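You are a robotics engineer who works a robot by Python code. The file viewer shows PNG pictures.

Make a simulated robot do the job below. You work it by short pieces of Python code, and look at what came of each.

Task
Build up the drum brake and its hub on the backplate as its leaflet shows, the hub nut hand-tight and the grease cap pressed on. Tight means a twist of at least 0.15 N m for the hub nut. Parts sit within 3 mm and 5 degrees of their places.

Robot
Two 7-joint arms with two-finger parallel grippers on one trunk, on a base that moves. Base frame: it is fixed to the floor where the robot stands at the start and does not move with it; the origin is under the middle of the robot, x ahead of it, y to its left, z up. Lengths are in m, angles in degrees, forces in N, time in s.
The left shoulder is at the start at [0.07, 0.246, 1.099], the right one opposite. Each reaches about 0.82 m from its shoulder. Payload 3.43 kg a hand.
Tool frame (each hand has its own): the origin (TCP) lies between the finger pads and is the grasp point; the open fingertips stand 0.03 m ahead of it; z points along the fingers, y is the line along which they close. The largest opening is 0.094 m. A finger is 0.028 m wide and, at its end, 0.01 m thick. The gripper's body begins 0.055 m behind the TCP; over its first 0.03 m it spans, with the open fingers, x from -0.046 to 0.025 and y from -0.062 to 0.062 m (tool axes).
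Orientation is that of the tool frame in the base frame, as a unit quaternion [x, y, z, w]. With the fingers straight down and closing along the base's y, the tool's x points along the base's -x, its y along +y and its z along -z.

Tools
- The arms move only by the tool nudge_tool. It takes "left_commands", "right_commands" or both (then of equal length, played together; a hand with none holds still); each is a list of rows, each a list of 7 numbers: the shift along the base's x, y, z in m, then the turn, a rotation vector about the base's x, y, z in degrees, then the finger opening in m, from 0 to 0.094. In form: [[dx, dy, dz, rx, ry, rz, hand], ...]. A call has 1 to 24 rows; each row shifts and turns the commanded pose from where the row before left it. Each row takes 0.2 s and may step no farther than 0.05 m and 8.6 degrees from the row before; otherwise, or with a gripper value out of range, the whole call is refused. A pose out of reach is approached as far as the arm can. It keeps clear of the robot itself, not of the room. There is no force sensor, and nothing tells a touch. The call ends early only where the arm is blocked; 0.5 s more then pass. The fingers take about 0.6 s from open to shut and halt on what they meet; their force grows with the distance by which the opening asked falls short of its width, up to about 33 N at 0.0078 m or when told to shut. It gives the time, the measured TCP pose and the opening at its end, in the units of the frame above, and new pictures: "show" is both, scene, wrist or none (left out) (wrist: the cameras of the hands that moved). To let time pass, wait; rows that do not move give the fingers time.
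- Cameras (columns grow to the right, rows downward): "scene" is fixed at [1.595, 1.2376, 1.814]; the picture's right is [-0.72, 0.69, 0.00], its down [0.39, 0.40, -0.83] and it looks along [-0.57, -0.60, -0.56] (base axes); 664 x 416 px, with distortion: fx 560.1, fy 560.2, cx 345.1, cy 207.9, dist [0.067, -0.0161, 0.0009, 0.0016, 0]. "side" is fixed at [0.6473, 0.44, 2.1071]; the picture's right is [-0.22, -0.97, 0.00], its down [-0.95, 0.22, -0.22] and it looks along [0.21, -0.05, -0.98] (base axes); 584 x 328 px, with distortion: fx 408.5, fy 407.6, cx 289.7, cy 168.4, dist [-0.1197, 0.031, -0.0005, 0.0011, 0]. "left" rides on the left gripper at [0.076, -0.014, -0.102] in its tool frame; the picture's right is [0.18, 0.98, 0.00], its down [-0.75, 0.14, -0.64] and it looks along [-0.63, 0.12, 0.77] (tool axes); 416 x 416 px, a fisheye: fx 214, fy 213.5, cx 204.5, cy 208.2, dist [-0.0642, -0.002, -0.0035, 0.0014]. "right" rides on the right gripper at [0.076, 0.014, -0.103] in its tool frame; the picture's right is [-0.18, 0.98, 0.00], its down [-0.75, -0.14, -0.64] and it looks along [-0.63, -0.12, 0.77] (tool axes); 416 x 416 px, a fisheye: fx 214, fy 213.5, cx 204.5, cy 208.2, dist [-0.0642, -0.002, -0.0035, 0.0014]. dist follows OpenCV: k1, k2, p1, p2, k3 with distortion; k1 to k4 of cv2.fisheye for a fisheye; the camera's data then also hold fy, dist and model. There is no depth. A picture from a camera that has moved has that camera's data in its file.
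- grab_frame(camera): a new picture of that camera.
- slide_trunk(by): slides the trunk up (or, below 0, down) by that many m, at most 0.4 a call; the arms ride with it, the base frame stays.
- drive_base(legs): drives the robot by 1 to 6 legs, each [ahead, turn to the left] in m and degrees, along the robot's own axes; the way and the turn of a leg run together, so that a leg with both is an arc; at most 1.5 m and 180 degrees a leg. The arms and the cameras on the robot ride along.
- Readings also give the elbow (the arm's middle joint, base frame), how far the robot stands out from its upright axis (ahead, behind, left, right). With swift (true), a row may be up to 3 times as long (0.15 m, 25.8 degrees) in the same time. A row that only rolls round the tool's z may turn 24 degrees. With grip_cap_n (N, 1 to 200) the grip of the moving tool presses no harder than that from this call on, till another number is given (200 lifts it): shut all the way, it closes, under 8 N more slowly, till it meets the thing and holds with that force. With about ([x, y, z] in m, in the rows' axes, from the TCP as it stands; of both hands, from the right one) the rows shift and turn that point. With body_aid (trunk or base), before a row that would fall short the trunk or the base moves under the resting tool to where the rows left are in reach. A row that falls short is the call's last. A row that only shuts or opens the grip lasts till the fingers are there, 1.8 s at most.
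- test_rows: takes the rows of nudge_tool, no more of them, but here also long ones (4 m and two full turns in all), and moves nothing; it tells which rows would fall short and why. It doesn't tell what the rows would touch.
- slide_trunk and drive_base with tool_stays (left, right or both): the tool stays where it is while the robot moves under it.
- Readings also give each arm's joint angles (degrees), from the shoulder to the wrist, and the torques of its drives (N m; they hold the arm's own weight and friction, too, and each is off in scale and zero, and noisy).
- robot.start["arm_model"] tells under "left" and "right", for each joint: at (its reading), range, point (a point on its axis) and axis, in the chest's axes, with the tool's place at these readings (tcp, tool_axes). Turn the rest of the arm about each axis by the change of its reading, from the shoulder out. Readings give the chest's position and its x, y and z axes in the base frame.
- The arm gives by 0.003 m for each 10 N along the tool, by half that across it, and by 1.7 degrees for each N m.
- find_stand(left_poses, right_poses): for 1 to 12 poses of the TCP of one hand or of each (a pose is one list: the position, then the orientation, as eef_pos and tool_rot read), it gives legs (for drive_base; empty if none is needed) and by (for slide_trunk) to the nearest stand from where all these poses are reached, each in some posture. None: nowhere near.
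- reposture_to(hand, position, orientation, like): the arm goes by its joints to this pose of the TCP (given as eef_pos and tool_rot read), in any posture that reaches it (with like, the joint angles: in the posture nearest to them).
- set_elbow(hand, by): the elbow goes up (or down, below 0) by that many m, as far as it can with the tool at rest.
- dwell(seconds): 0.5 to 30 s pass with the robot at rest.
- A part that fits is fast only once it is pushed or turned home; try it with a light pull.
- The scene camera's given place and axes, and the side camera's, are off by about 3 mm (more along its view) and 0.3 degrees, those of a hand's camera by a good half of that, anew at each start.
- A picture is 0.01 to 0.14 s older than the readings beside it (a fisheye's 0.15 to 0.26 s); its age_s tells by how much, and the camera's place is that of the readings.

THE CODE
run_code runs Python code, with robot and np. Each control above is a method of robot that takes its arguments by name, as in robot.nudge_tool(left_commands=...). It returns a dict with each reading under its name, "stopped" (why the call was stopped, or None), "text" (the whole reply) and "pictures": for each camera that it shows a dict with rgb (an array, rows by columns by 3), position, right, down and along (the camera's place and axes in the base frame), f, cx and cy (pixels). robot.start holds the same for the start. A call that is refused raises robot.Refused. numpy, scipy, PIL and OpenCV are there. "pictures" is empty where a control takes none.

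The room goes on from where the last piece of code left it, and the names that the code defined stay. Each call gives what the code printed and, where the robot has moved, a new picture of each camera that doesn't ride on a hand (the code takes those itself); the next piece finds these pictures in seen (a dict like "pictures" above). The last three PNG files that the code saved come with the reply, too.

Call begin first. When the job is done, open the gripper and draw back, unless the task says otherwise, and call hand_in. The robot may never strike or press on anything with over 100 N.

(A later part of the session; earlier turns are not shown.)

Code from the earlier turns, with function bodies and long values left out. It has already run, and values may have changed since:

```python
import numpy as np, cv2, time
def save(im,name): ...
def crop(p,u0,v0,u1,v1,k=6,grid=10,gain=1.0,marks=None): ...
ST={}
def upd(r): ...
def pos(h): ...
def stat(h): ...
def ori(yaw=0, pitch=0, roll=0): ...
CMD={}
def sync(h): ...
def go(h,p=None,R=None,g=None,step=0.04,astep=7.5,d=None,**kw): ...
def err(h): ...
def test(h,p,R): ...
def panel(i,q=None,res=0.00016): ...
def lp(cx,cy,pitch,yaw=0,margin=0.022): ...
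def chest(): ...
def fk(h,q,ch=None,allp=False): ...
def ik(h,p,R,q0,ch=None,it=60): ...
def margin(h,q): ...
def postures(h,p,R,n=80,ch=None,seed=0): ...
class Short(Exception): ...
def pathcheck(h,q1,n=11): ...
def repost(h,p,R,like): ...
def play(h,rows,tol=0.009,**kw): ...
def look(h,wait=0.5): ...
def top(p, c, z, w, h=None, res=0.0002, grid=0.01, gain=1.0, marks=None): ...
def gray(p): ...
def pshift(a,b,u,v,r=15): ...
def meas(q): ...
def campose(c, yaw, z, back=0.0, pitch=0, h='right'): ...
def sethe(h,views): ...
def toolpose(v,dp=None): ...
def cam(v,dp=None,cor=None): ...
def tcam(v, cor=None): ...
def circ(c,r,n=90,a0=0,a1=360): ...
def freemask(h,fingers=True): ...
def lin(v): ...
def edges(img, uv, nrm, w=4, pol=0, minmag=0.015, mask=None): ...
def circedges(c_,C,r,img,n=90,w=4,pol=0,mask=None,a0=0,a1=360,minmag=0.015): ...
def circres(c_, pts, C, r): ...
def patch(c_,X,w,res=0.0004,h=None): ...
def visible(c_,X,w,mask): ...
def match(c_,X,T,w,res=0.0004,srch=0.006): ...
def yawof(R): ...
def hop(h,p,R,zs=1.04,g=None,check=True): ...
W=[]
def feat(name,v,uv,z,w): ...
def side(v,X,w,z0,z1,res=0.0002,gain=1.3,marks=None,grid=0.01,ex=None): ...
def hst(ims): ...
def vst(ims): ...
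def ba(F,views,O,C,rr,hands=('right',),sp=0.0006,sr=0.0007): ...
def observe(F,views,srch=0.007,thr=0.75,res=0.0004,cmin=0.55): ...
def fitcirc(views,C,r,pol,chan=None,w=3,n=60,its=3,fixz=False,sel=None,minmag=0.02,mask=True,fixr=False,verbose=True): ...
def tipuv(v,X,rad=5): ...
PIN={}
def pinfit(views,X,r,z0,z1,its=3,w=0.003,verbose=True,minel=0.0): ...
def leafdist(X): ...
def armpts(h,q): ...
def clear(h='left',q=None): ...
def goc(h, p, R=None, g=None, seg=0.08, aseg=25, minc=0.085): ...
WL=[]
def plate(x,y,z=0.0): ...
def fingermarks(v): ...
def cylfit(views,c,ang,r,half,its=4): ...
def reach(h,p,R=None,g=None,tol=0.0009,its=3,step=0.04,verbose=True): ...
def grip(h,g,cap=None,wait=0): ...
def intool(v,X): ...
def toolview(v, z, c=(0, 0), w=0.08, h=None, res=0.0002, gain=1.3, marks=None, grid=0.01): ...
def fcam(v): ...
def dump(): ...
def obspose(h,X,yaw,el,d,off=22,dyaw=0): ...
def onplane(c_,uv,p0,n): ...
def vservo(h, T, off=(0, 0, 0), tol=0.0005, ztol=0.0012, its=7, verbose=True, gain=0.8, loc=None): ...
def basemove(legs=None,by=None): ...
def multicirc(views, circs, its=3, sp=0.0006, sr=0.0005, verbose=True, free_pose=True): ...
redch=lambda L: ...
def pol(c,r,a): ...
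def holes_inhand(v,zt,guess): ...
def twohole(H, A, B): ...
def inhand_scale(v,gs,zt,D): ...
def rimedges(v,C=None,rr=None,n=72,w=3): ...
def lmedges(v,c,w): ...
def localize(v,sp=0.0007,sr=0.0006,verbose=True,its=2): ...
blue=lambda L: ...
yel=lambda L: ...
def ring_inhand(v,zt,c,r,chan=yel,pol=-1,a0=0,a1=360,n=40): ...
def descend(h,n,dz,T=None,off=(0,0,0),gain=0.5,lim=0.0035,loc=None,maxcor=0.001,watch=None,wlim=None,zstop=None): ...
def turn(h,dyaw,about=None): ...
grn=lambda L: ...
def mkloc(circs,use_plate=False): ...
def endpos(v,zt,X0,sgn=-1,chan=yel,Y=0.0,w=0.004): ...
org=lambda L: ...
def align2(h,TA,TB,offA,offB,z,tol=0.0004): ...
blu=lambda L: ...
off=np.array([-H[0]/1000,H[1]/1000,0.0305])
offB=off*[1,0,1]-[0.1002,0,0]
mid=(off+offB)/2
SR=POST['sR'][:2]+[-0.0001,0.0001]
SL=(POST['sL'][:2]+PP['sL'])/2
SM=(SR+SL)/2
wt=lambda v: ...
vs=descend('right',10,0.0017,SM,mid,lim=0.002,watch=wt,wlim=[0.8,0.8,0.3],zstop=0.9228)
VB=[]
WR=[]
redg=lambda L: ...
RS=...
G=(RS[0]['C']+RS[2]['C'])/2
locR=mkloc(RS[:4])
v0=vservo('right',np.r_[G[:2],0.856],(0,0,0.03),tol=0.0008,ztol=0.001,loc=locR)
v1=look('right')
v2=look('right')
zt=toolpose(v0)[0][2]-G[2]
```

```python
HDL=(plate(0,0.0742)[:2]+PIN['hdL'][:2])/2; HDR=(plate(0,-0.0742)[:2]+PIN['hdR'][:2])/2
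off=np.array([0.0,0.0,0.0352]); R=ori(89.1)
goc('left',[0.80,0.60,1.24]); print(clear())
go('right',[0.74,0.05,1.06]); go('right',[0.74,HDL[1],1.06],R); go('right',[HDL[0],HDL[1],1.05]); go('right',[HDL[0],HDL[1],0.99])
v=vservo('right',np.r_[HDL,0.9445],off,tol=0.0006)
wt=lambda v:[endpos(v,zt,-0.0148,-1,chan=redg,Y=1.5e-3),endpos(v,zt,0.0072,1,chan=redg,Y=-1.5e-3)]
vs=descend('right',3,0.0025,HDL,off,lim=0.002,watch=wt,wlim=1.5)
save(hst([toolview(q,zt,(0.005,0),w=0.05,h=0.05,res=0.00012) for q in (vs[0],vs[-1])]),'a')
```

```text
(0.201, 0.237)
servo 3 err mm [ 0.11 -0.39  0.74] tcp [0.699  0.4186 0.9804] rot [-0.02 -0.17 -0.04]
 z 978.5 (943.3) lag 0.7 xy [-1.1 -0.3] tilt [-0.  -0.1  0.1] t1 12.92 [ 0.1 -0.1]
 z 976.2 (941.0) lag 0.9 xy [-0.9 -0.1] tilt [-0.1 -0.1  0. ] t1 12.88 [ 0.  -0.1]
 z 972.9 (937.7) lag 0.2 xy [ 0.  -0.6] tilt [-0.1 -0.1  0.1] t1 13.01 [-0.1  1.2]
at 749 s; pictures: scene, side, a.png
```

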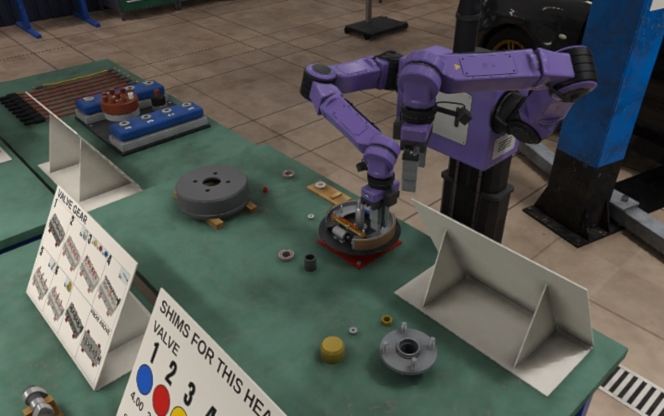

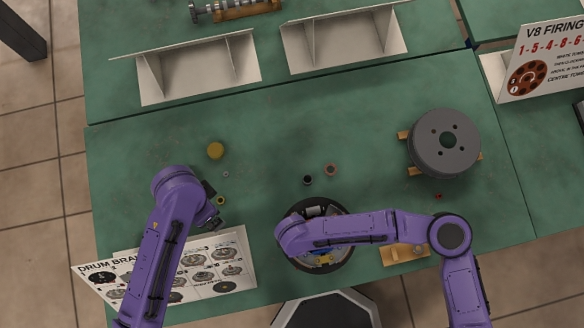

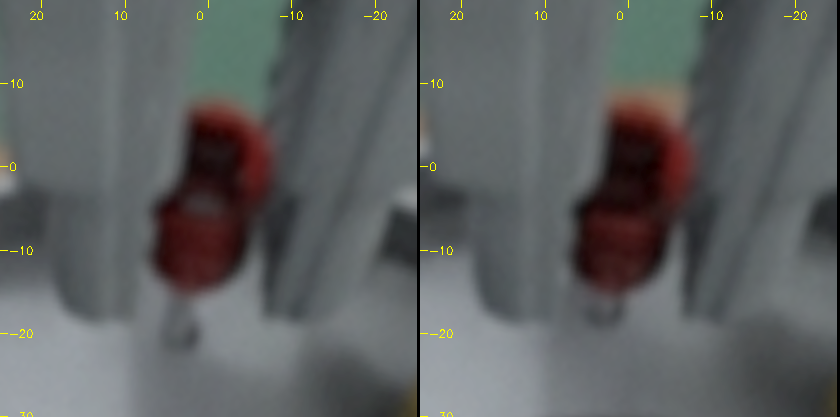

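```python
wt=lambda v:[endpos(v,zt,-0.0148,-1,chan=redg,Y=1.5e-3)]
vs=descend('right',5,0.003,HDL,off,lim=0.002,watch=wt,wlim=1.5)
vs=descend('right',5,0.0016,HDL,off,lim=0.0015,watch=wt,wlim=1.5)
save(toolview(vs[-1],zt,(0.005,0),w=0.05,h=0.05,res=0.00012),'a')
```

```text
z 970.6 (935.4) lag 0.7 xy [ 0.1 -0.4] tilt [-0.1 -0.1  0.1] t1 13.37 [-0.1]
 z 967.6 (932.4) lag 0.7 xy [ 0.3 -0.3] tilt [-0.1 -0.1  0. ] t1 12.8 [-0.2]
 z 963.6 (928.4) lag -0.3 xy [0.  0.3] tilt [-0.1 -0.1  0.1] t1 12.93 [-0.3]
 z 960.6 (925.4) lag -0.3 xy [0.4 0.5] tilt [-0.  -0.2  0. ] t1 12.53 [-0.3]
 z 957.4 (922.2) lag -0.5 xy [0.1 0.3] tilt [-0.1 -0.1  0.1] t1 13.06 [-0.2]
 z 956.3 (921.1) lag 0.4 xy [-0.4 -0.3] tilt [-0.  -0.2 -0. ] t1 12.73 [0.]
 z 954.0 (918.8) lag -0.2 xy [-0.3  1.2] tilt [ 0.1 -0.1  0. ] t1 12.83 [0.2]
 z 952.7 (917.5) lag 0.1 xy [-0.1  0. ] tilt [-0.1 -0.   0. ] t1 13.12 [0.]
 z 952.0 (916.8) lag 0.9 xy [-0.1  0.2] tilt [-0.1 -0.1  0.1] t1 12.97 [0.]
 z 952.0 (916.8) lag 2.5 xy [-0.   0.1] tilt [-0.  -0.2  0.1] t1 11.41 [-0.1]
 lag stop
at 761 s; pictures: scene, side, a.png
```

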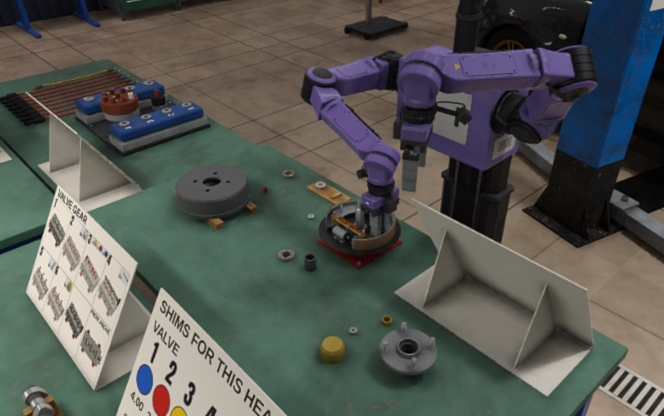

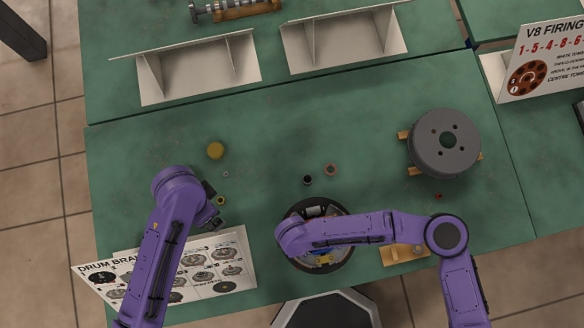

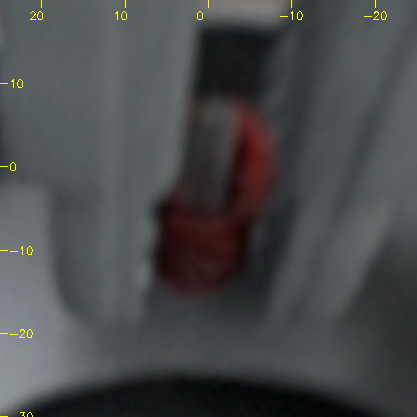

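```python
go('right',d=[0,0,0.0022]); grip('right',0.022); go('right',d=[0,0,0.10]); go('right',[0.73,0.30,1.06]); 
G=(RS[1]['C']+RS[3]['C'])/2
go('right',[0.725,0.0,1.02],ori(135),0.034); go('right',[G[0],G[1],0.95]); go('right',[G[0],G[1],0.905])
locR=mkloc([RS[1],RS[3]])
v0=vservo('right',np.r_[G[:2],0.856],(0,0,0.03),tol=0.0008,ztol=0.001,loc=locR)
print(grip('right',0.0,cap=15)); v1=look('right'); print(pos('right'))
go('right',d=[0,0,0.03]); v2=look('right'); print(v2['grip'])
zt=toolpose(v0)[0][2]-G[2]; print(zt,endpos(v2,zt,-0.0148,-1,chan=redg,Y=1.5e-3),endpos(v2,zt,0.0072,1,chan=redg,Y=-1.5e-3))
save(hst([toolview(v,zt,(0.0,0),w=0.05,h=0.05,res=0.00014,marks=[(0,0)]) for v in (v0,v1,v2)]),'a')
```

```text
servo 2 err mm [ 0.05  0.42 -0.22] tcp [ 0.7283 -0.0552  0.8858] rot [ 0.17 -0.08 -0.01]
0.0146
[ 0.7297 -0.055   0.8858]
0.0146
0.020459658770471623 -14.45 7.85
at 775 s; pictures: scene, side, a.png
```

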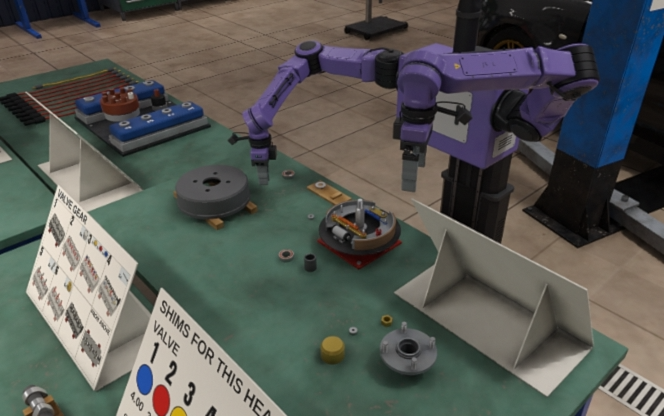

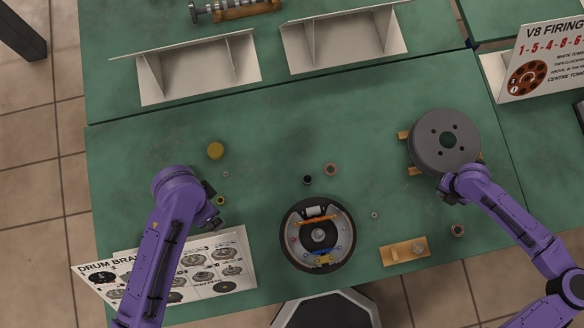

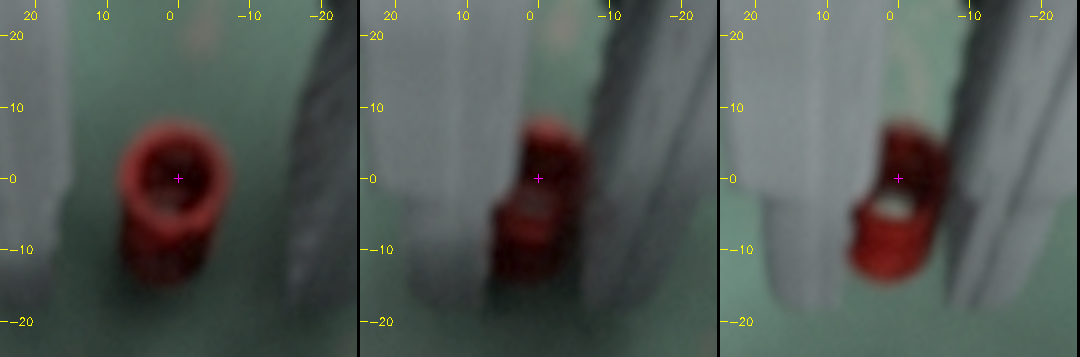

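```python
off=np.array([-0.0002,0.0,0.0354]); R=ori(89.1)
go('right',[0.72,-0.04,1.02]); go('right',[HDR[0],HDR[1],1.03],R); go('right',[HDR[0],HDR[1],0.99])
v=vservo('right',np.r_[HDR,0.9445],off,tol=0.0006)
wt=lambda v:[endpos(v,zt,-0.0145,-1,chan=redg,Y=1.5e-3)]
vs=descend('right',8,0.0028,HDR,off,lim=0.002,watch=wt,wlim=1.2,zstop=0.9235)
if toolpose(vs[-1])[0][2]-0.0354<0.925: vs=descend('right',6,0.0016,HDR,off,lim=0.0015,watch=wt,wlim=1.5)
save(toolview(vs[-1],zt,(0.005,0),w=0.05,h=0.05,res=0.00014),'a')
```

```text
servo 2 err mm [-0.24 -0.18  0.29] tcp [0.6965 0.27   0.9802] rot [ 0.31 -0.02 -0.06]
 z 977.3 (941.9) lag -0.1 xy [-0.2 -0.6] tilt [ 0.3  0.1 -0.1] t1 11.76 [0.2]
 z 973.9 (938.6) lag -0.6 xy [0.7 0.3] tilt [ 0.3  0.1 -0. ] t1 12.6 [0.]
 z 971.9 (936.5) lag 0.1 xy [ 0.2 -0.5] tilt [0.2 0.  0.1] t1 12.05 [-0.2]
 z 967.5 (932.1) lag -1.5 xy [ 0.2 -0.2] tilt [ 0.3 -0.  -0. ] t1 12.17 [-0.3]
 z 965.4 (930.0) lag -0.8 xy [ 0.3 -0.1] tilt [ 0.2 -0.1 -0.1] t1 12.28 [-0.3]
 z 963.1 (927.7) lag -0.2 xy [-0.1  0.6] tilt [ 0.2  0.1 -0. ] t1 11.91 [-0.2]
 z 960.0 (924.6) lag -0.6 xy [ 0.8 -0.1] tilt [0.2 0.  0. ] t1 11.78 [0.1]
 z 957.3 (921.9) lag -0.5 xy [-0.3  0. ] tilt [ 0.1 -0.1 -0. ] t1 12.26 [1.3]
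 watch stop
 z 955.9 (920.5) lag 0.2 xy [-0.8 -0.8] tilt [ 0.2  0.  -0.1] t1 12.02 [-1.4]
 z 953.8 (918.4) lag -0.3 xy [ 0.3 -0.3] tilt [0.2 0.  0.1] t1 12.28 [-2.1]
 watch stop
at 795 s; pictures: scene, side, a.png
```

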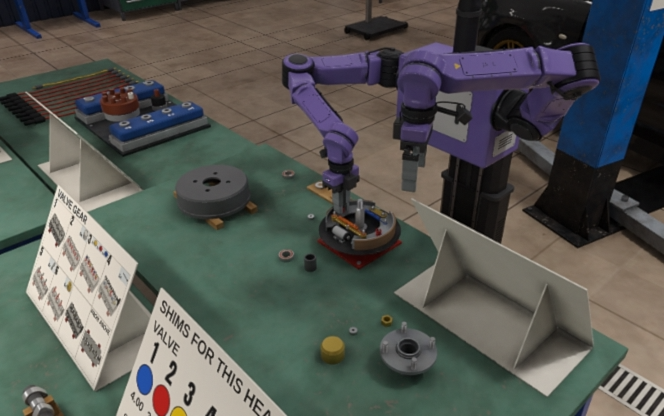

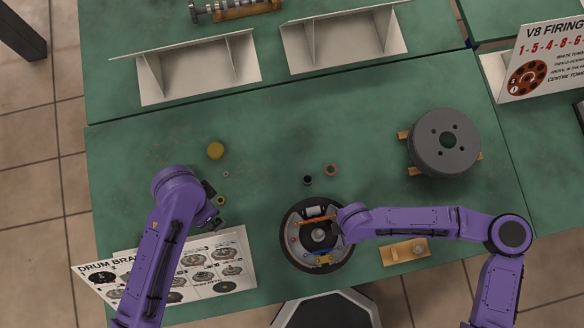

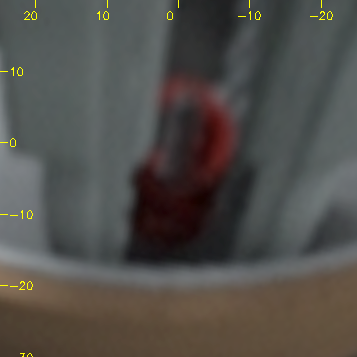

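```python
vs=descend('right',3,0.0014,HDR,off,lim=0.0012)
go('right',d=[0,0,0.0012]); grip('right',0.022); go('right',d=[0,0,0.07])
WC_=[]
go('right',[0.73,0.20,1.02],g=0.094)
for c,yaw,z,back,pit in [((0.7189,0.1585),90,0.95,0.05,0),((0.7189,0.1585),45,0.91,0.01,0),((0.7189,0.1585),0,0.90,0.0,0),((0.7189,0.1585),0,0.90,0.07,0)]:
    p,R=campose(c,yaw,z,back,pit,'right')
    if yaw==45: p,R=campose(c,20,0.93,0.0,0)
    t=test('right',p,R)
    if 'every' not in t: print(c,yaw,t); continue
    if yaw==0 and back==0: go('right',[p[0],p[1],0.93],R,0.04)
    go('right',p,R); WC_.append(look('right')); print(yaw,p,err('right')[0],WC_[-1]['J'])
save(hst([top(cam(v),(0.7189,0.1585),0.8577,0.036,res=0.0001,gain=1.0) for v in WC_]),'a')
```

```text
z 953.4 (918.0) lag 1.0 xy [ 0.  -0.2] tilt [ 0.1 -0.1 -0. ] t1 11.57 
 z 952.8 (917.4) lag 1.7 xy [0.4 0.8] tilt [0.1 0.  0. ] t1 10.43 
 lag stop
90 [0.7329 0.1845 0.95  ] [-2.6  0.5  1.3] [91.4, 48.0, 78.2, 109.5, -64.0, -95.1, -0.1]
45 [0.7951 0.1713 0.93  ] [-2.1  -0.24  1.2 ] [97.5, 39.9, 68.0, 93.5, -60.2, -86.4, 56.7]
0 [0.7949 0.1445 0.9   ] [-2.6 -2.7  0.8] [96.8, 42.3, 63.6, 93.0, -62.9, -80.7, 71.4]
0 [0.7249 0.1445 0.9   ] [ 0.1 -1.4  4.5] [99.3, 50.7, 61.6, 109.9, -68.8, -80.8, 80.9]
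at 810 s; pictures: scene, side, a.png
```

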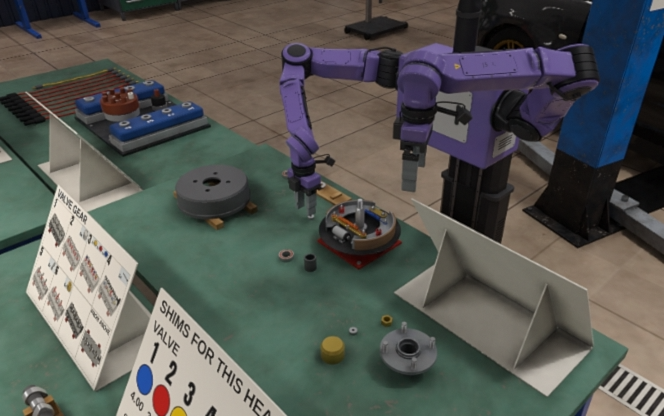

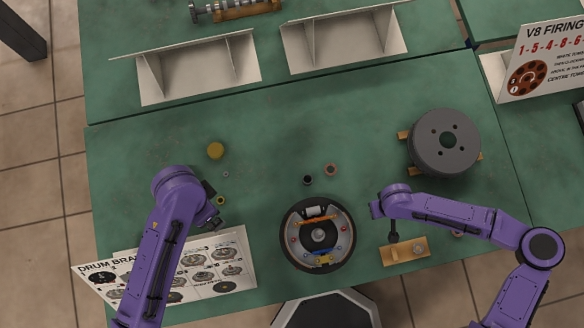

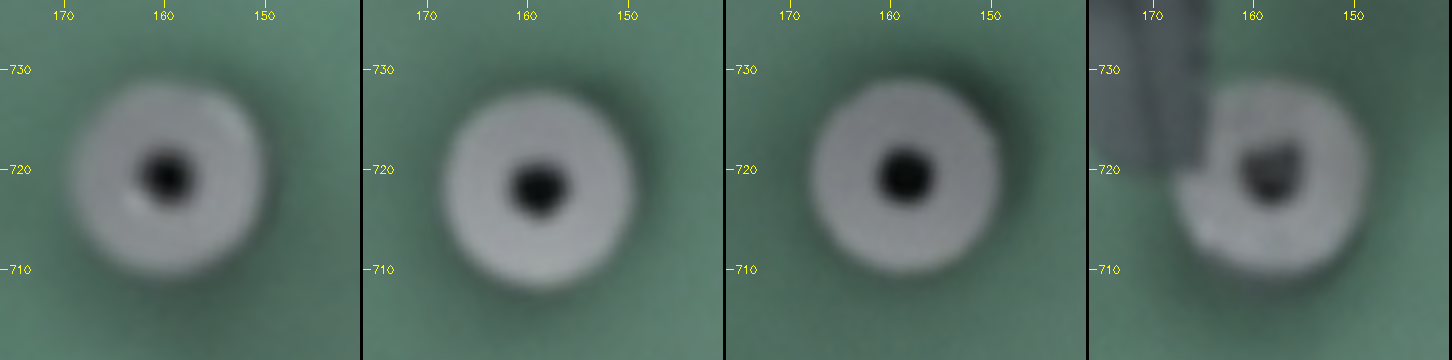

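```python
CU=multicirc(WC_[:3]+WR[3:]+[W[2]],[dict(name='o',C=np.array([0.7189,0.1585,0.8577]),r=0.0095,pol=-1,chan=redch,w=2,sel='far',n=32),dict(name='i',C=np.array([0.7189,0.1585,0.8577]),r=0.003,pol=1,chan=redch,w=1.5)])
G=CU[1]['C'].copy(); locC=mkloc(CU)
go('right',[G[0],G[1],0.893],ori(0),0.04)
v=vservo('right',np.r_[G[:2],0.856],(0,0,0.03),tol=0.0008,ztol=0.001,loc=locC)
vs=descend('right',8,0.0015,G,(0,0,0.03),lim=0.0015,loc=locC)
print([q['tcp'][2] for q in vs[-3:]])
```

```text
o [719.23 158.67 858.45] r 9.42 [20, 32, 32, 18, 20, 19]
i [719.11 158.66 858.73] r 2.49 [24, 24, 24, 24, 24, 24]
mad 0.10052785124369791
servo 2 err mm [-0.    0.22 -0.18] tcp [0.7191 0.159  0.8858] rot [-0.21 -0.08 -0.16]
 z 885.0 (855.0) lag 0.8 xy [0.1 0.1] tilt [-0.1 -0.  -0.1] t1 11.93 
 z 883.2 (853.2) lag 0.4 xy [0.1 0.1] tilt [-0.1 -0.  -0.1] t1 11.66 
 z 881.9 (851.9) lag 0.7 xy [-0.5  0.9] tilt [-0.1  0.  -0.1] t1 11.27 
 z 879.7 (849.7) lag -0.0 xy [-0.7  1.4] tilt [-0.1  0.1 -0. ] t1 11.09 
 z 879.9 (849.9) lag 1.7 xy [-0.2  0.9] tilt [-0.  -0.  -0.1] t1 10.17 
 lag stop
[np.float64(0.8816), np.float64(0.8794), np.float64(0.8793)]
at 820 s; pictures: scene, side
```

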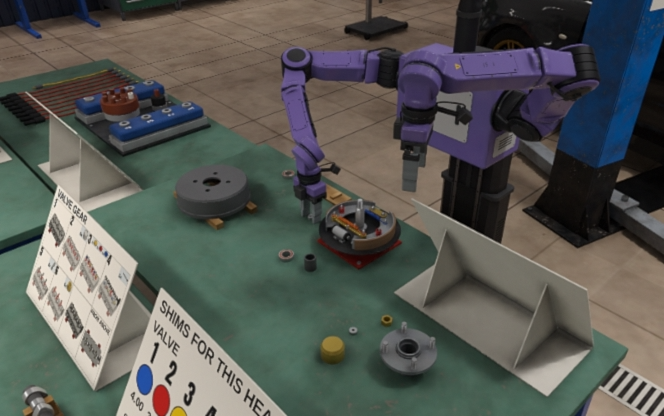

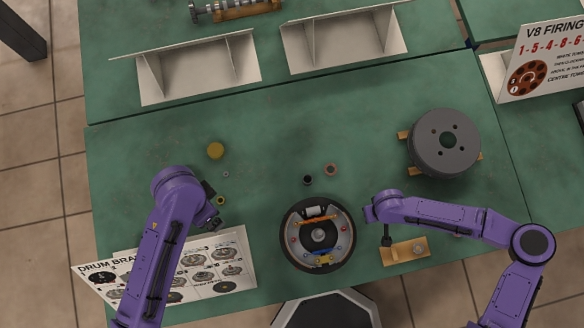

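```python
vt=vs[-1]
go('right',d=[0,-0.0005,0.0018]); v0=look('right'); print(locC(v0)[0]-toolpose(vt)[0])
print(grip('right',0.0,cap=25)); v1=look('right'); print(pos('right'))
go('right',d=[0,0,0.03]); v2=look('right'); print(v2['grip'])
zt=0.0215
for v in (vt,v0,v1,v2): print(holes_inhand(v,zt,[((0,0),0.003)])*[1000,1000,1000,1,1],endpos(v,zt,0.0093,1,chan=redch,Y=-0.001,w=0.003))
save(hst([toolview(v,zt,(0.0,0),w=0.04,h=0.04,res=0.0001,marks=[(0,0)]) for v in (v0,v1,v2)]),'a')
```

```text
loc [ 0.04  0.2  -0.09] [18, 40]
[ 0.0004 -0.0013 -0.0005]
0.0182
[0.7188 0.1572 0.8803]
0.0182
[[ 0.381  -1.1368  2.9975 32.      0.2565]] 9.65
[[ 0.3963  0.5306  3.11   32.      0.0957]] 9.55
[[ 1.1055 -0.0219  3.1276 32.      0.1863]] 10.45
[[ 1.3882  0.1275  2.811  32.      0.1769]] 10.45
at 824 s; pictures: scene, side, a.png
```

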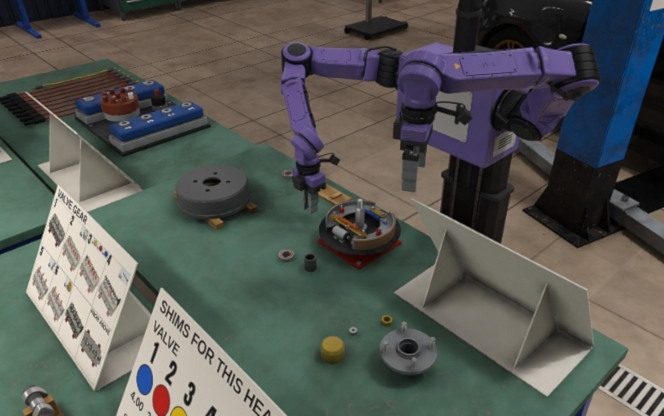

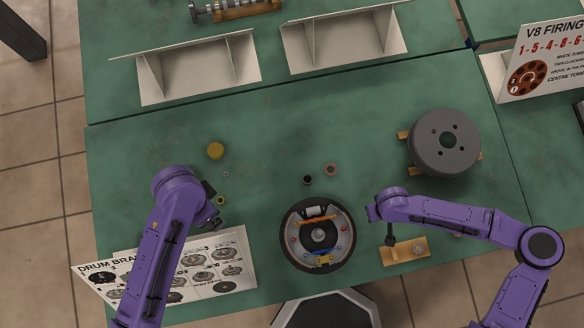

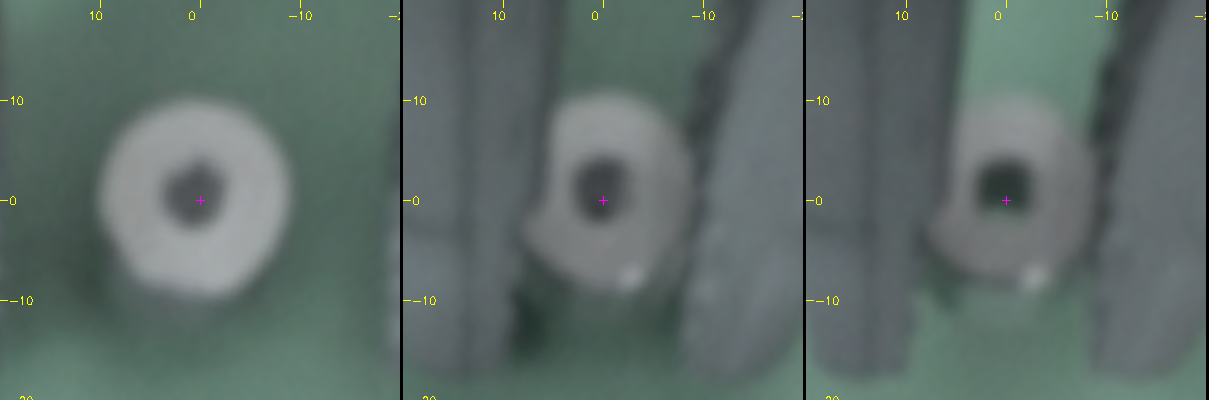

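```python
off=np.array([-0.0011,0.0,0.030]); R=ori(89.1)
go('right',[0.72,0.16,1.01]); go('right',[HDR[0],HDR[1],1.01],R); go('right',[HDR[0],HDR[1],0.985])
v=vservo('right',np.r_[HDR,0.9435],off,tol=0.0004)
wt=lambda v:holes_inhand(v,zt,[((0.001,0),0.003)])[0,:2]*1000
print(wt(v))
vs=descend('right',8,0.0014,HDR,off,lim=0.002,watch=wt,wlim=1.5)
save(hst([toolview(q,zt,(0.004,0),w=0.04,h=0.04,res=0.00012) for q in (vs[0],vs[len(vs)//2],vs[-1])]),'a')
```

```text
servo 7 err mm [ 0.32  0.07 -0.46] tcp [0.697  0.2695 0.973 ] rot [ 0.04 -0.18 -0.03]
[1.3861 0.1143]
 z 972.5 (942.5) lag 0.9 xy [ 0.1 -0. ] tilt [ 0.  -0.2 -0.1] t1 11.91 [ 0.77 -0.1 ]
 z 971.0 (941.0) lag 0.9 xy [-0.3  1. ] tilt [ 0.  -0.2 -0.1] t1 12.03 [1.12 0.11]
 z 969.9 (939.9) lag 1.1 xy [-0.3  1.1] tilt [ 0.1 -0.3 -0.2] t1 12.32 [1.25 0.23]
 z 967.4 (937.4) lag 0.1 xy [0.3 0.4] tilt [ 0.  -0.3 -0.1] t1 12.05 [ 1.18 -0.24]
 z 967.6 (937.6) lag 1.6 xy [0.1 0.5] tilt [ 0.  -0.2 -0.1] t1 11.99 [ 1.36 -0.27]
 z 965.9 (935.9) lag 1.3 xy [-0.1  0.4] tilt [ 0.1 -0.4 -0.1] t1 11.83 [1.13 0.21]
 z 965.0 (935.0) lag 1.8 xy [-0.3  0.4] tilt [ 0.1 -0.5 -0. ] t1 11.47 [-0.16  0.16]
 z 963.4 (933.4) lag 1.6 xy [0.  0.5] tilt [-0.  -0.1 -0.1] t1 11.55 [0.06 0.25]
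at 846 s; pictures: scene, side, a.png
```

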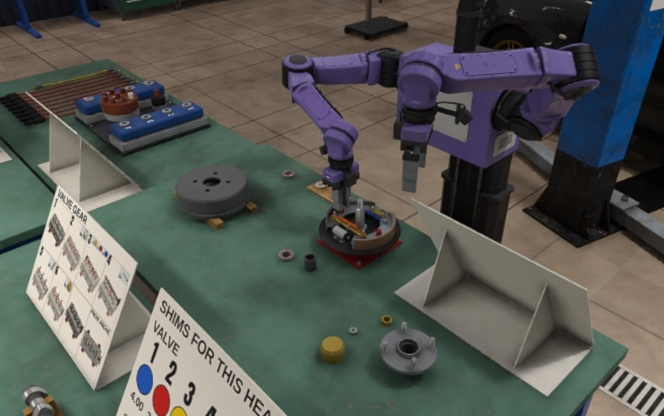

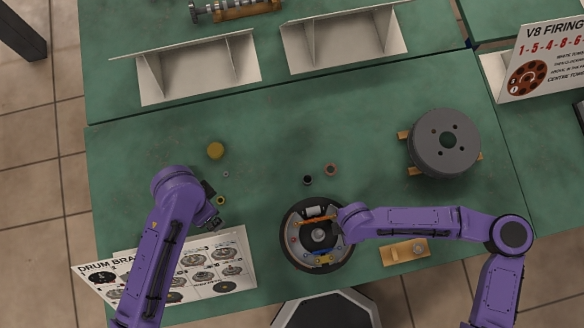

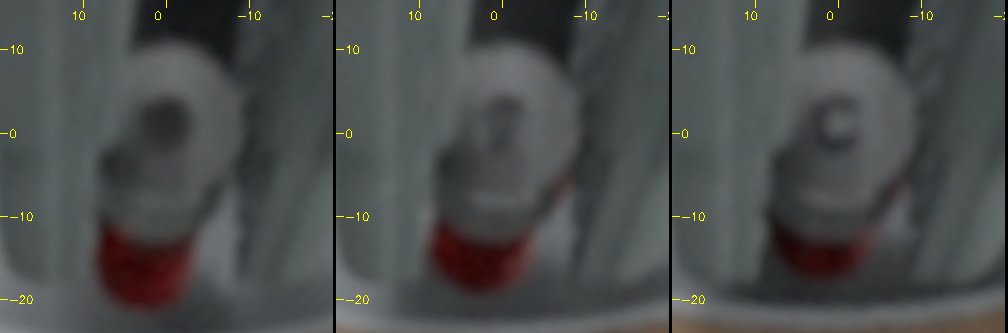

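```python
wt=lambda v:[endpos(v,zt,0.0105,1,chan=redch,Y=-0.001,w=0.003)]
vs=descend('right',5,0.0015,HDR,off,lim=0.0045,watch=wt,wlim=1.5)
im=toolview(vs[-1],zt,(0.004,0),w=0.04,h=0.04,res=0.00012)
vs2=descend('right',6,-0.0015,HDR,off,lim=0.01,watch=wt,wlim=1.5,gain=0)
save(hst([im,toolview(vs2[-1],zt,(0.004,0),w=0.04,h=0.04,res=0.00012)]),'a')
```

```text
z 963.3 (933.3) lag 1.4 xy [0.  0.6] tilt [ 0.  -0.2 -0.1] t1 10.12 [0.]
 z 963.3 (933.3) lag 3.0 xy [0.  0.5] tilt [ 0.2 -0.2 -0. ] t1 9.82 [0.]
 z 963.2 (933.2) lag 4.4 xy [0.1 0.5] tilt [ 0.2 -0.3  0. ] t1 9.25 [0.]
 z 962.5 (932.5) lag 5.1 xy [0.3 0.2] tilt [ 0.4 -0.5  0. ] t1 7.96 [0.4]
 lag stop
 z 962.5 (932.5) lag -1.5 xy [0.2 0.2] tilt [ 0.3 -0.5  0. ] t1 8.61 [0.2]
 z 962.4 (932.4) lag -3.1 xy [0.2 0.2] tilt [ 0.3 -0.4  0. ] t1 9.32 [0.1]
 z 962.5 (932.5) lag -4.5 xy [0.1 0.1] tilt [ 0.3 -0.4 -0. ] t1 10.52 [0.1]
 z 962.4 (932.4) lag -6.0 xy [0.1 0.2] tilt [ 0.3 -0.4 -0. ] t1 12.22 [0.1]
 z 962.5 (932.5) lag -7.5 xy [-0.   0.1] tilt [ 0.4 -0.2 -0.1] t1 12.85 [0.1]
 z 962.5 (932.5) lag -9.0 xy [0.2 0.2] tilt [ 0.2 -0.1  0.1] t1 14.38 [0.1]
at 857 s; pictures: scene, side, a.png
```

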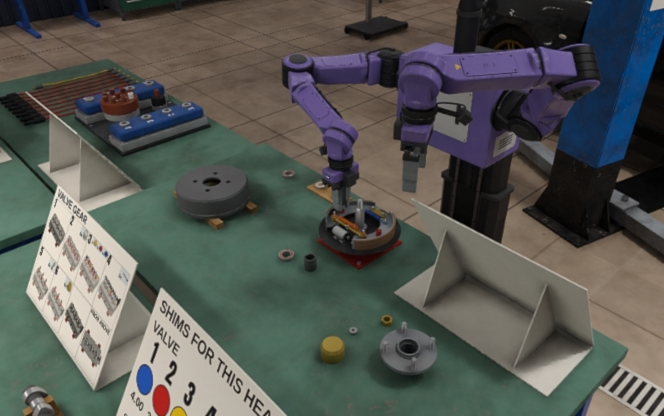

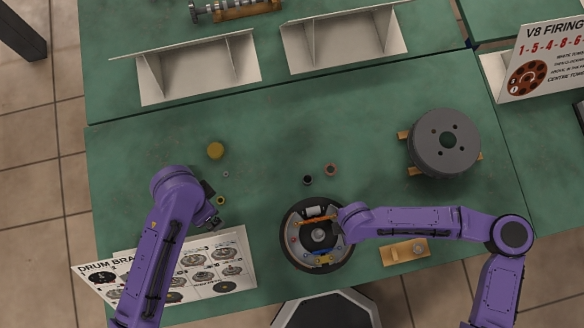

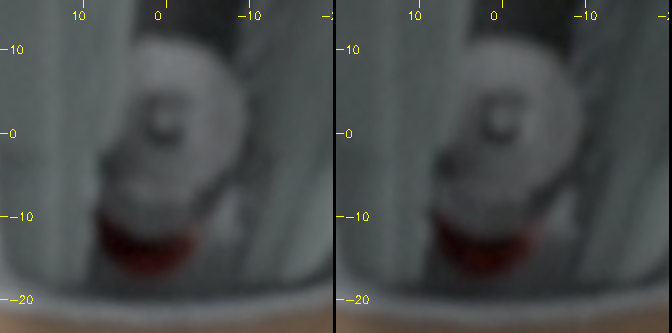

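```python
go('right',d=[0,0,-0.003]); grip('right',0.026); go('right',d=[0,0,0.07]); go('right',[0.72,0.30,1.06],g=0.094)
v=look('right'); localize(v); save(hst([top(cam(v),HDR,0.941,0.05,res=0.00016),top(cam(v),HDL,0.933,0.05,res=0.00016)]),'a')
go('right',[0.72,0.05,1.10],ori(70))
basemove([[0.08,0]]); stat('left'); print(clear())
print(test('left',[0.948,0.576,0.88],ori(-30)))
q,ok=ik('left',np.array([0.94,0.576,0.882]),ori(-30),ST['left_joint angles']); print(q,ok,clear('left',q))
```

```text
loc right [-0.04 -0.34 -0.14] sd [0.14 0.14 0.23] n [91, 41, 12, 56] res [np.float64(-0.1), np.float64(0.48), np.float64(-0.02), np.float64(0.09)]
None [0.3434, 0.3528, -0.4] [0.3462, 0.3531, 1.198] [0.594, 0.272, 0.468, 0.577] []
left [0.8783 0.5988 1.242 ] rv [  0.2  -0.1 -60. ] grip 0.094 J [146.4, 33.4, 44.1, 80.0, -8.8, -112.9, 5.8] stopped None
(0.234, 0.253)
every row is in reach
[105.2435  22.9934  37.8626  69.9186 -37.3788 -64.8697  16.7844] True (0.095, 0.182)
at 865 s; pictures: scene, side, a.png
```

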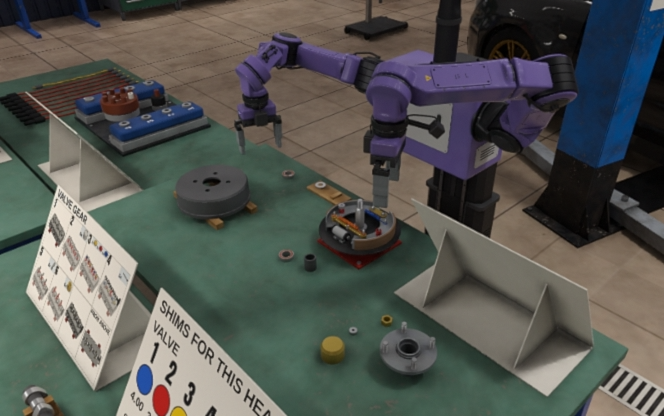

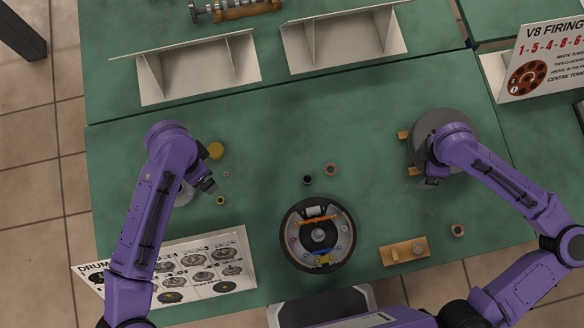

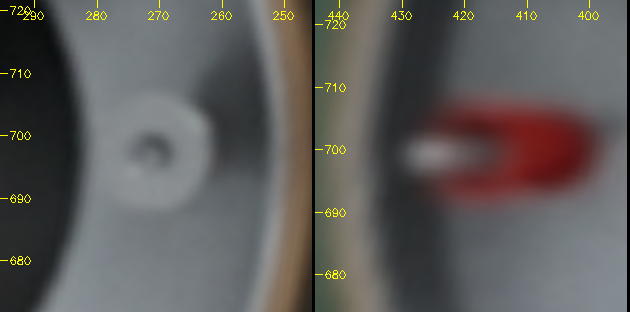

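```python
basemove([[0.04,0]]); 
goc('left',[0.96,0.58,1.08],ori(-30)); print(clear(),ST['left_elbow'])
WL2=[]
for c,yaw,z,back,pit in [((0.94,0.68),0,1.0,0.02,0),((0.94,0.70),-90,1.0,0.0,0),((0.948,0.576),-100,0.96,0.02,0),((0.948,0.576),-30,0.95,0.0,0),((0.948,0.576),-30,0.93,0.06,0)]:
    p,R=campose(c,yaw,z,back,pit,'left')
    t=test('left',p,R)
    if 'every' not in t: print(c,yaw,t); continue
    goc('left',p,R); WL2.append(look('left')); print(yaw,p,err('left')[0],WL2[-1]['J'],clear())
CU=multicirc(WL2+WL[1:3],[dict(name='o',C=np.array([0.948,0.576,0.8583]),r=0.0094,pol=-1,chan=redch,w=2,sel='far',n=32),dict(name='i',C=np.array([0.948,0.576,0.8583]),r=0.0027,pol=1,chan=redch,w=1.5)])
save(hst([v['rgb'][:260] for v in WL2[:4]]),'a')
```

```text
None [0.3848, 0.3528, -0.6] [0.3897, 0.3521, 1.1988] [0.597, 0.272, 0.468, 0.577] []
(0.211, 0.161) [0.6644, 0.7207, 1.3604]
0 [0.996 0.694 1.   ] [-4.  -0.4  1.7] [123.7, 31.9, 26.2, 71.3, -23.4, -75.8, 33.7] (0.183, 0.169)
-90 [0.954 0.624 1.   ] [-5.6 -0.5  1. ] [121.6, 41.0, 43.7, 87.8, -40.9, -80.9, -34.5] (0.161, 0.203)
-100 [0.9521 0.5184 0.96  ] [-4.56 -1.72  0.1 ] [114.2, 27.3, 47.5, 85.8, -42.8, -74.5, -35.0] (0.15, 0.219)
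-30 [1.0208 0.5501 0.95  ] [-5.12 -0.82  1.9 ] [110.9, 16.5, 36.4, 62.9, -25.2, -74.0, 16.0] (0.157, 0.212)
-30 [0.9689 0.5801 0.93  ] [-6.26 -2.02  1.4 ] [117.3, 25.0, 32.3, 81.6, -34.3, -64.2, 18.4] (0.149, 0.169)
o [948.58 576.63 858.09] r 9.34 [18, 18, 32, 32, 19, 18, 18]
i [948.44 576.59 857.77] r 2.37 [24, 24, 24, 24, 24, 24, 24]
mad 0.10106787941597394
at 886 s; pictures: scene, side, a.png
```

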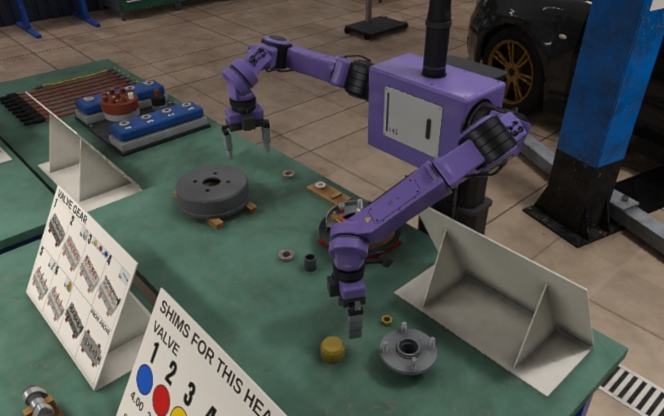

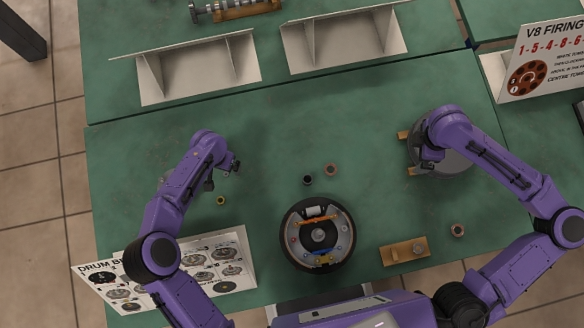

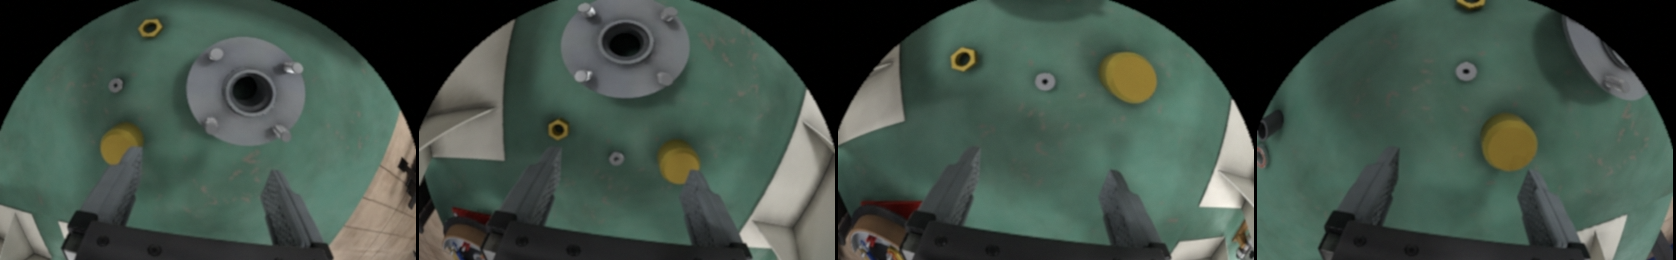

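```python
CMD['left']['p']=CMD['left']['p']+[-0.005,-0.001,0.001]; upd(robot.dwell(seconds=1)); sync('right')
def basemove(legs=None,by=None):
    r=upd(robot.drive_base(legs=legs) if legs is not None else robot.slide_trunk(by=by)); st=r['stopped']; tx=r['text']
    upd(robot.dwell(seconds=2))
    for h in CMD: sync(h)
    print(st,ST['robot x, y, heading'],ST['chest position'],[l for l in tx.split('\n') if 'joints allow' not in l and not any(l.startswith(k) for k in ('clock','left_','right_','trunk travel','robot x','stands out','chest'))])
G=(CU[0]['C']+CU[1]['C'])/2; locC=mkloc(CU)
goc('left',[G[0],G[1],0.93],ori(-30),0.04); goc('left',[G[0],G[1],0.893]); print(clear())
v=vservo('left',np.r_[G[:2],0.856],(0,0,0.03),tol=0.0008,ztol=0.001,loc=locC)
vs=descend('left',8,0.0015,G,(0,0,0.03),lim=0.002,loc=locC); print(clear())
```

```text
(0.126, 0.178)
servo 2 err mm [-0.41  0.51  0.72] tcp [0.9482 0.5771 0.8867] rot [ 0.12  0.1  -0.13]
 z 886.1 (856.1) lag 0.9 xy [-1.5 -0.3] tilt [ 0.2  0.1 -0.3] t1 17.24 
 z 884.7 (854.7) lag 1.0 xy [-1.   1.2] tilt [ 0.1  0.1 -0.2] t1 16.6 
 z 883.8 (853.8) lag 1.6 xy [-0.5  0.4] tilt [ 0.1  0.2 -0.2] t1 17.38 
 z 880.0 (850.0) lag -0.7 xy [ 0.9 -0.1] tilt [ 0.   0.1 -0.3] t1 16.96 
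 z 880.7 (850.7) lag 1.5 xy [-1.1 -0. ] tilt [ 0.1  0.1 -0.1] t1 17.22 
 z 880.6 (850.6) lag 2.9 xy [-1.1 -0.2] tilt [ 0.   0.1 -0.2] t1 16.19 
 lag stop
(0.121, 0.184)
at 899 s; pictures: scene, side
```

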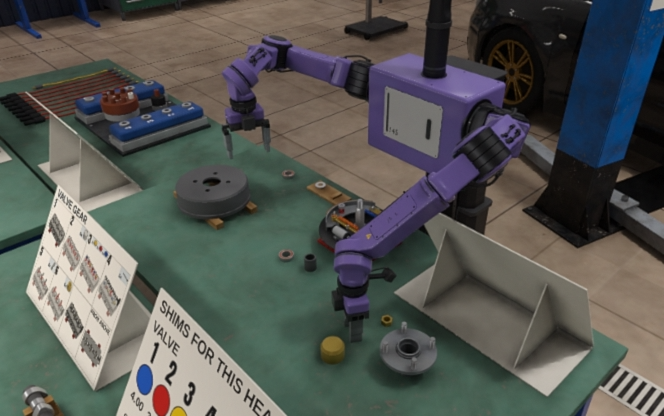

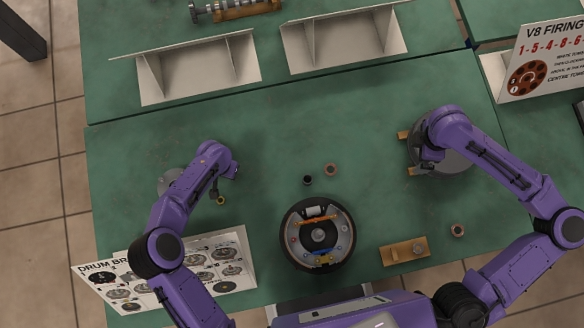

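```python
vt=vs[-1]
go('left',d=[0.0008,0,0.0016]); v0=look('left'); print(locC(v0)[0]-toolpose(vt)[0])
print(grip('left',0.0,cap=200)); v1=look('left'); print(pos('left'))
go('left',d=[0,0,0.03]); v2=look('left'); print(v2['grip'])
zt=0.0218
for v in (vt,v0,v1,v2): print(holes_inhand(v,zt,[((0,0),0.003)])*[1000,1000,1000,1,1],endpos(v,zt,0.0098,1,chan=redch,Y=0.001,w=0.003))
save(hst([toolview(v,zt,(0.0,0),w=0.04,h=0.04,res=0.00012,marks=[(0,0)]) for v in (v0,v1,v2)]),'a')
```

```text
loc [-0.46 -0.24 -0.39] [18, 40]
[ 0.0019 -0.0001 -0.0007]
0.0174
[0.95   0.5766 0.8803]
0.0174
[[-0.0362  0.1439  2.8578 32.      0.0916]] 9.75
[[-1.3322 -0.2535  2.8678 32.      0.079 ]] 8.45
[[-1.192  -0.4041  2.8951 32.      0.1111]] 8.55
[[-1.1437 -0.2071  2.737  32.      0.115 ]] 8.35
at 904 s; pictures: scene, side, a.png
```

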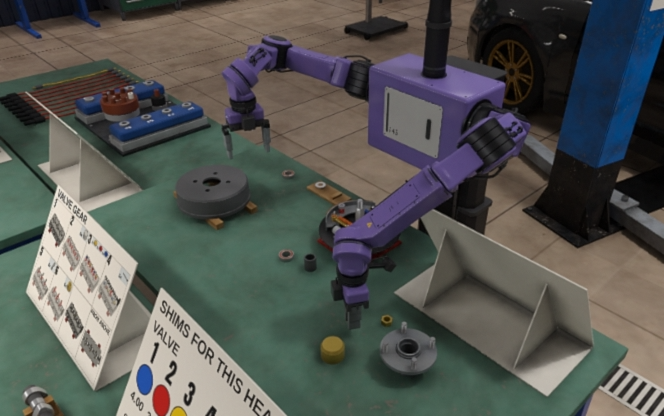

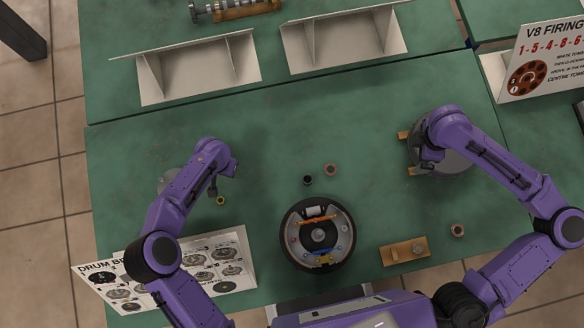

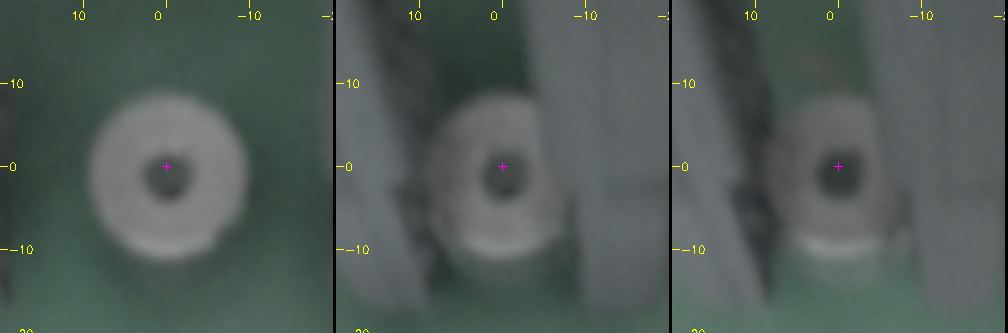

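```python
off=np.array([0.0012,-0.00025,0.030]); R=ori(-45)
goc('left',[0.93,0.55,1.02]); goc('left',[0.84,0.43,1.04],R); goc('left',[HDL[0],HDL[1],1.03]); goc('left',[HDL[0],HDL[1],0.985]); print(clear()); stat('left')
v=vservo('left',np.r_[HDL,0.9437],off,tol=0.0004); localize(v)
wt=lambda v:[endpos(v,zt,0.0085,1,chan=redch,Y=0.001,w=0.003)]
print(wt(v))
vs=descend('left',9,0.0014,HDL,off,lim=0.0025,watch=wt,wlim=1.5)
save(hst([toolview(q,zt,(0.004,0),w=0.04,h=0.04,res=0.00012) for q in (vs[0],vs[len(vs)//2],vs[-1])]),'a')
```

```text
(0.13, 0.107)
left [0.6975 0.42   0.9846] rv [ -0.1   0.  -45. ] grip 0.0177 J [145.6, 11.7, 42.8, 134.2, -42.1, -45.1, 47.5] stopped None
servo 5 err mm [-0.14  0.26 -0.19] tcp [0.6999 0.4187 0.9735] rot [-0.24  0.    0.05]
loc left [ 0.39 -0.09  0.51] sd [0.13 0.11 0.22] n [51, 35, 5, 4] res [np.float64(0.06), np.float64(-0.04), np.float64(0.34), np.float64(-0.92)]
[np.float64(8.65)]
 z 972.5 (942.5) lag 0.5 xy [-0.1 -0. ] tilt [-0.1 -0.  -0. ] t1 9.8 [-0.1]
 z 971.4 (941.4) lag 0.8 xy [-0.6  0.7] tilt [-0.2 -0.  -0. ] t1 9.4 [-0.2]
 z 969.1 (939.1) lag -0.1 xy [-0.4  0.6] tilt [-0.3 -0.   0. ] t1 9.75 [-0.1]
 z 968.1 (938.1) lag 0.2 xy [-0.3  0.4] tilt [-0.2  0.1 -0. ] t1 9.08 [-0.2]
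 z 966.5 (936.5) lag 0.1 xy [ 0.2 -0.3] tilt [-0.2  0.1  0. ] t1 10.1 [-0.2]
 z 965.2 (935.2) lag 0.2 xy [ 0.3 -0.4] tilt [-0.2 -0.   0.1] t1 9.75 [-0.4]
 z 963.9 (933.9) lag 0.3 xy [-0.2 -0.2] tilt [-0.2 -0.1 -0. ] t1 9.9 [-0.2]
 z 964.0 (934.0) lag 1.8 xy [-0.5 -0.2] tilt [-0.2 -0.2 -0. ] t1 8.87 [-0.1]
 z 964.0 (934.0) lag 3.2 xy [-0.2 -0.1] tilt [-0.2 -0.1 -0. ] t1 7.75 [-0.3]
 lag stop
at 927 s; pictures: scene, side, a.png
```

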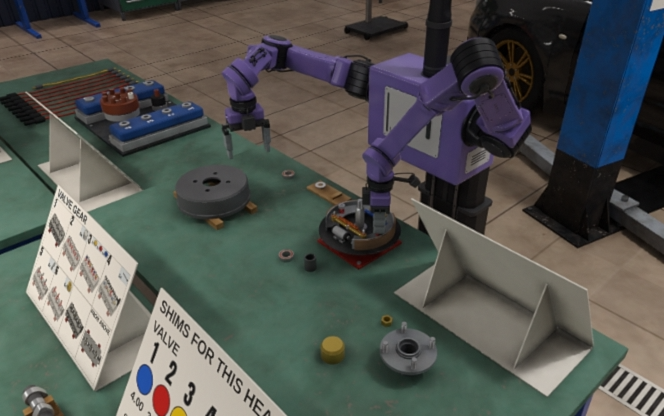

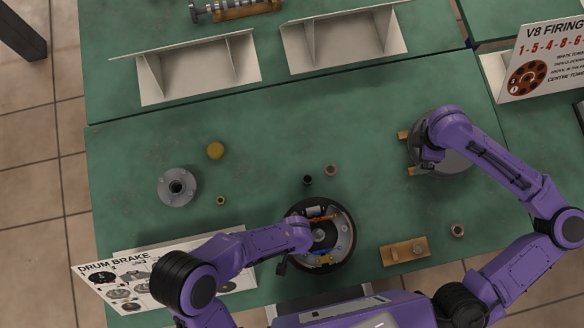

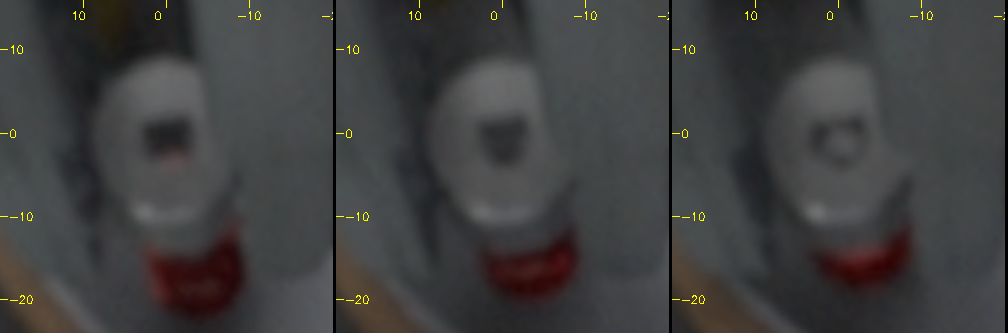

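```python
vs=descend('left',3,0.0012,HDL,off,lim=0.0045,watch=wt,wlim=1.5,gain=0)
vs2=descend('left',7,-0.0015,HDL,off,lim=0.01,watch=wt,wlim=1.5,gain=0)
```

```text
z 963.9 (933.9) lag 1.2 xy [-0.3 -0.2] tilt [-0.1 -0.2 -0. ] t1 7.53 [0.2]
 z 963.8 (933.8) lag 2.3 xy [-0.2 -0.1] tilt [-0.2 -0.1 -0. ] t1 6.91 [0.2]
 z 963.7 (933.7) lag 3.4 xy [-0.2 -0.2] tilt [-0.2 -0.1 -0. ] t1 5.69 [0.1]
 z 963.8 (933.8) lag -1.5 xy [-0.2 -0.2] tilt [-0.3 -0.1 -0. ] t1 6.62 [-0.1]
 z 963.7 (933.7) lag -3.0 xy [-0.1 -0.2] tilt [-0.3  0.  -0.1] t1 7.71 [0.1]
 z 963.7 (933.7) lag -4.5 xy [-0.2 -0.3] tilt [-0.3  0.  -0.1] t1 8.46 [0.]
 z 963.7 (933.7) lag -6.1 xy [-0.2 -0.2] tilt [-0.3  0.1 -0.1] t1 9.64 [0.1]
 z 963.8 (933.8) lag -7.5 xy [-0.3 -0.2] tilt [-0.3  0.  -0.1] t1 11.42 [0.]
 z 966.6 (936.6) lag -6.1 xy [ 0.1 -0.7] tilt [-0.1  0.   0. ] t1 9.67 [0.]
 z 966.5 (936.5) lag -7.8 xy [ 0.1 -0.7] tilt [-0.2  0.   0. ] t1 9.68 [-0.1]
at 938 s; pictures: scene, side
```

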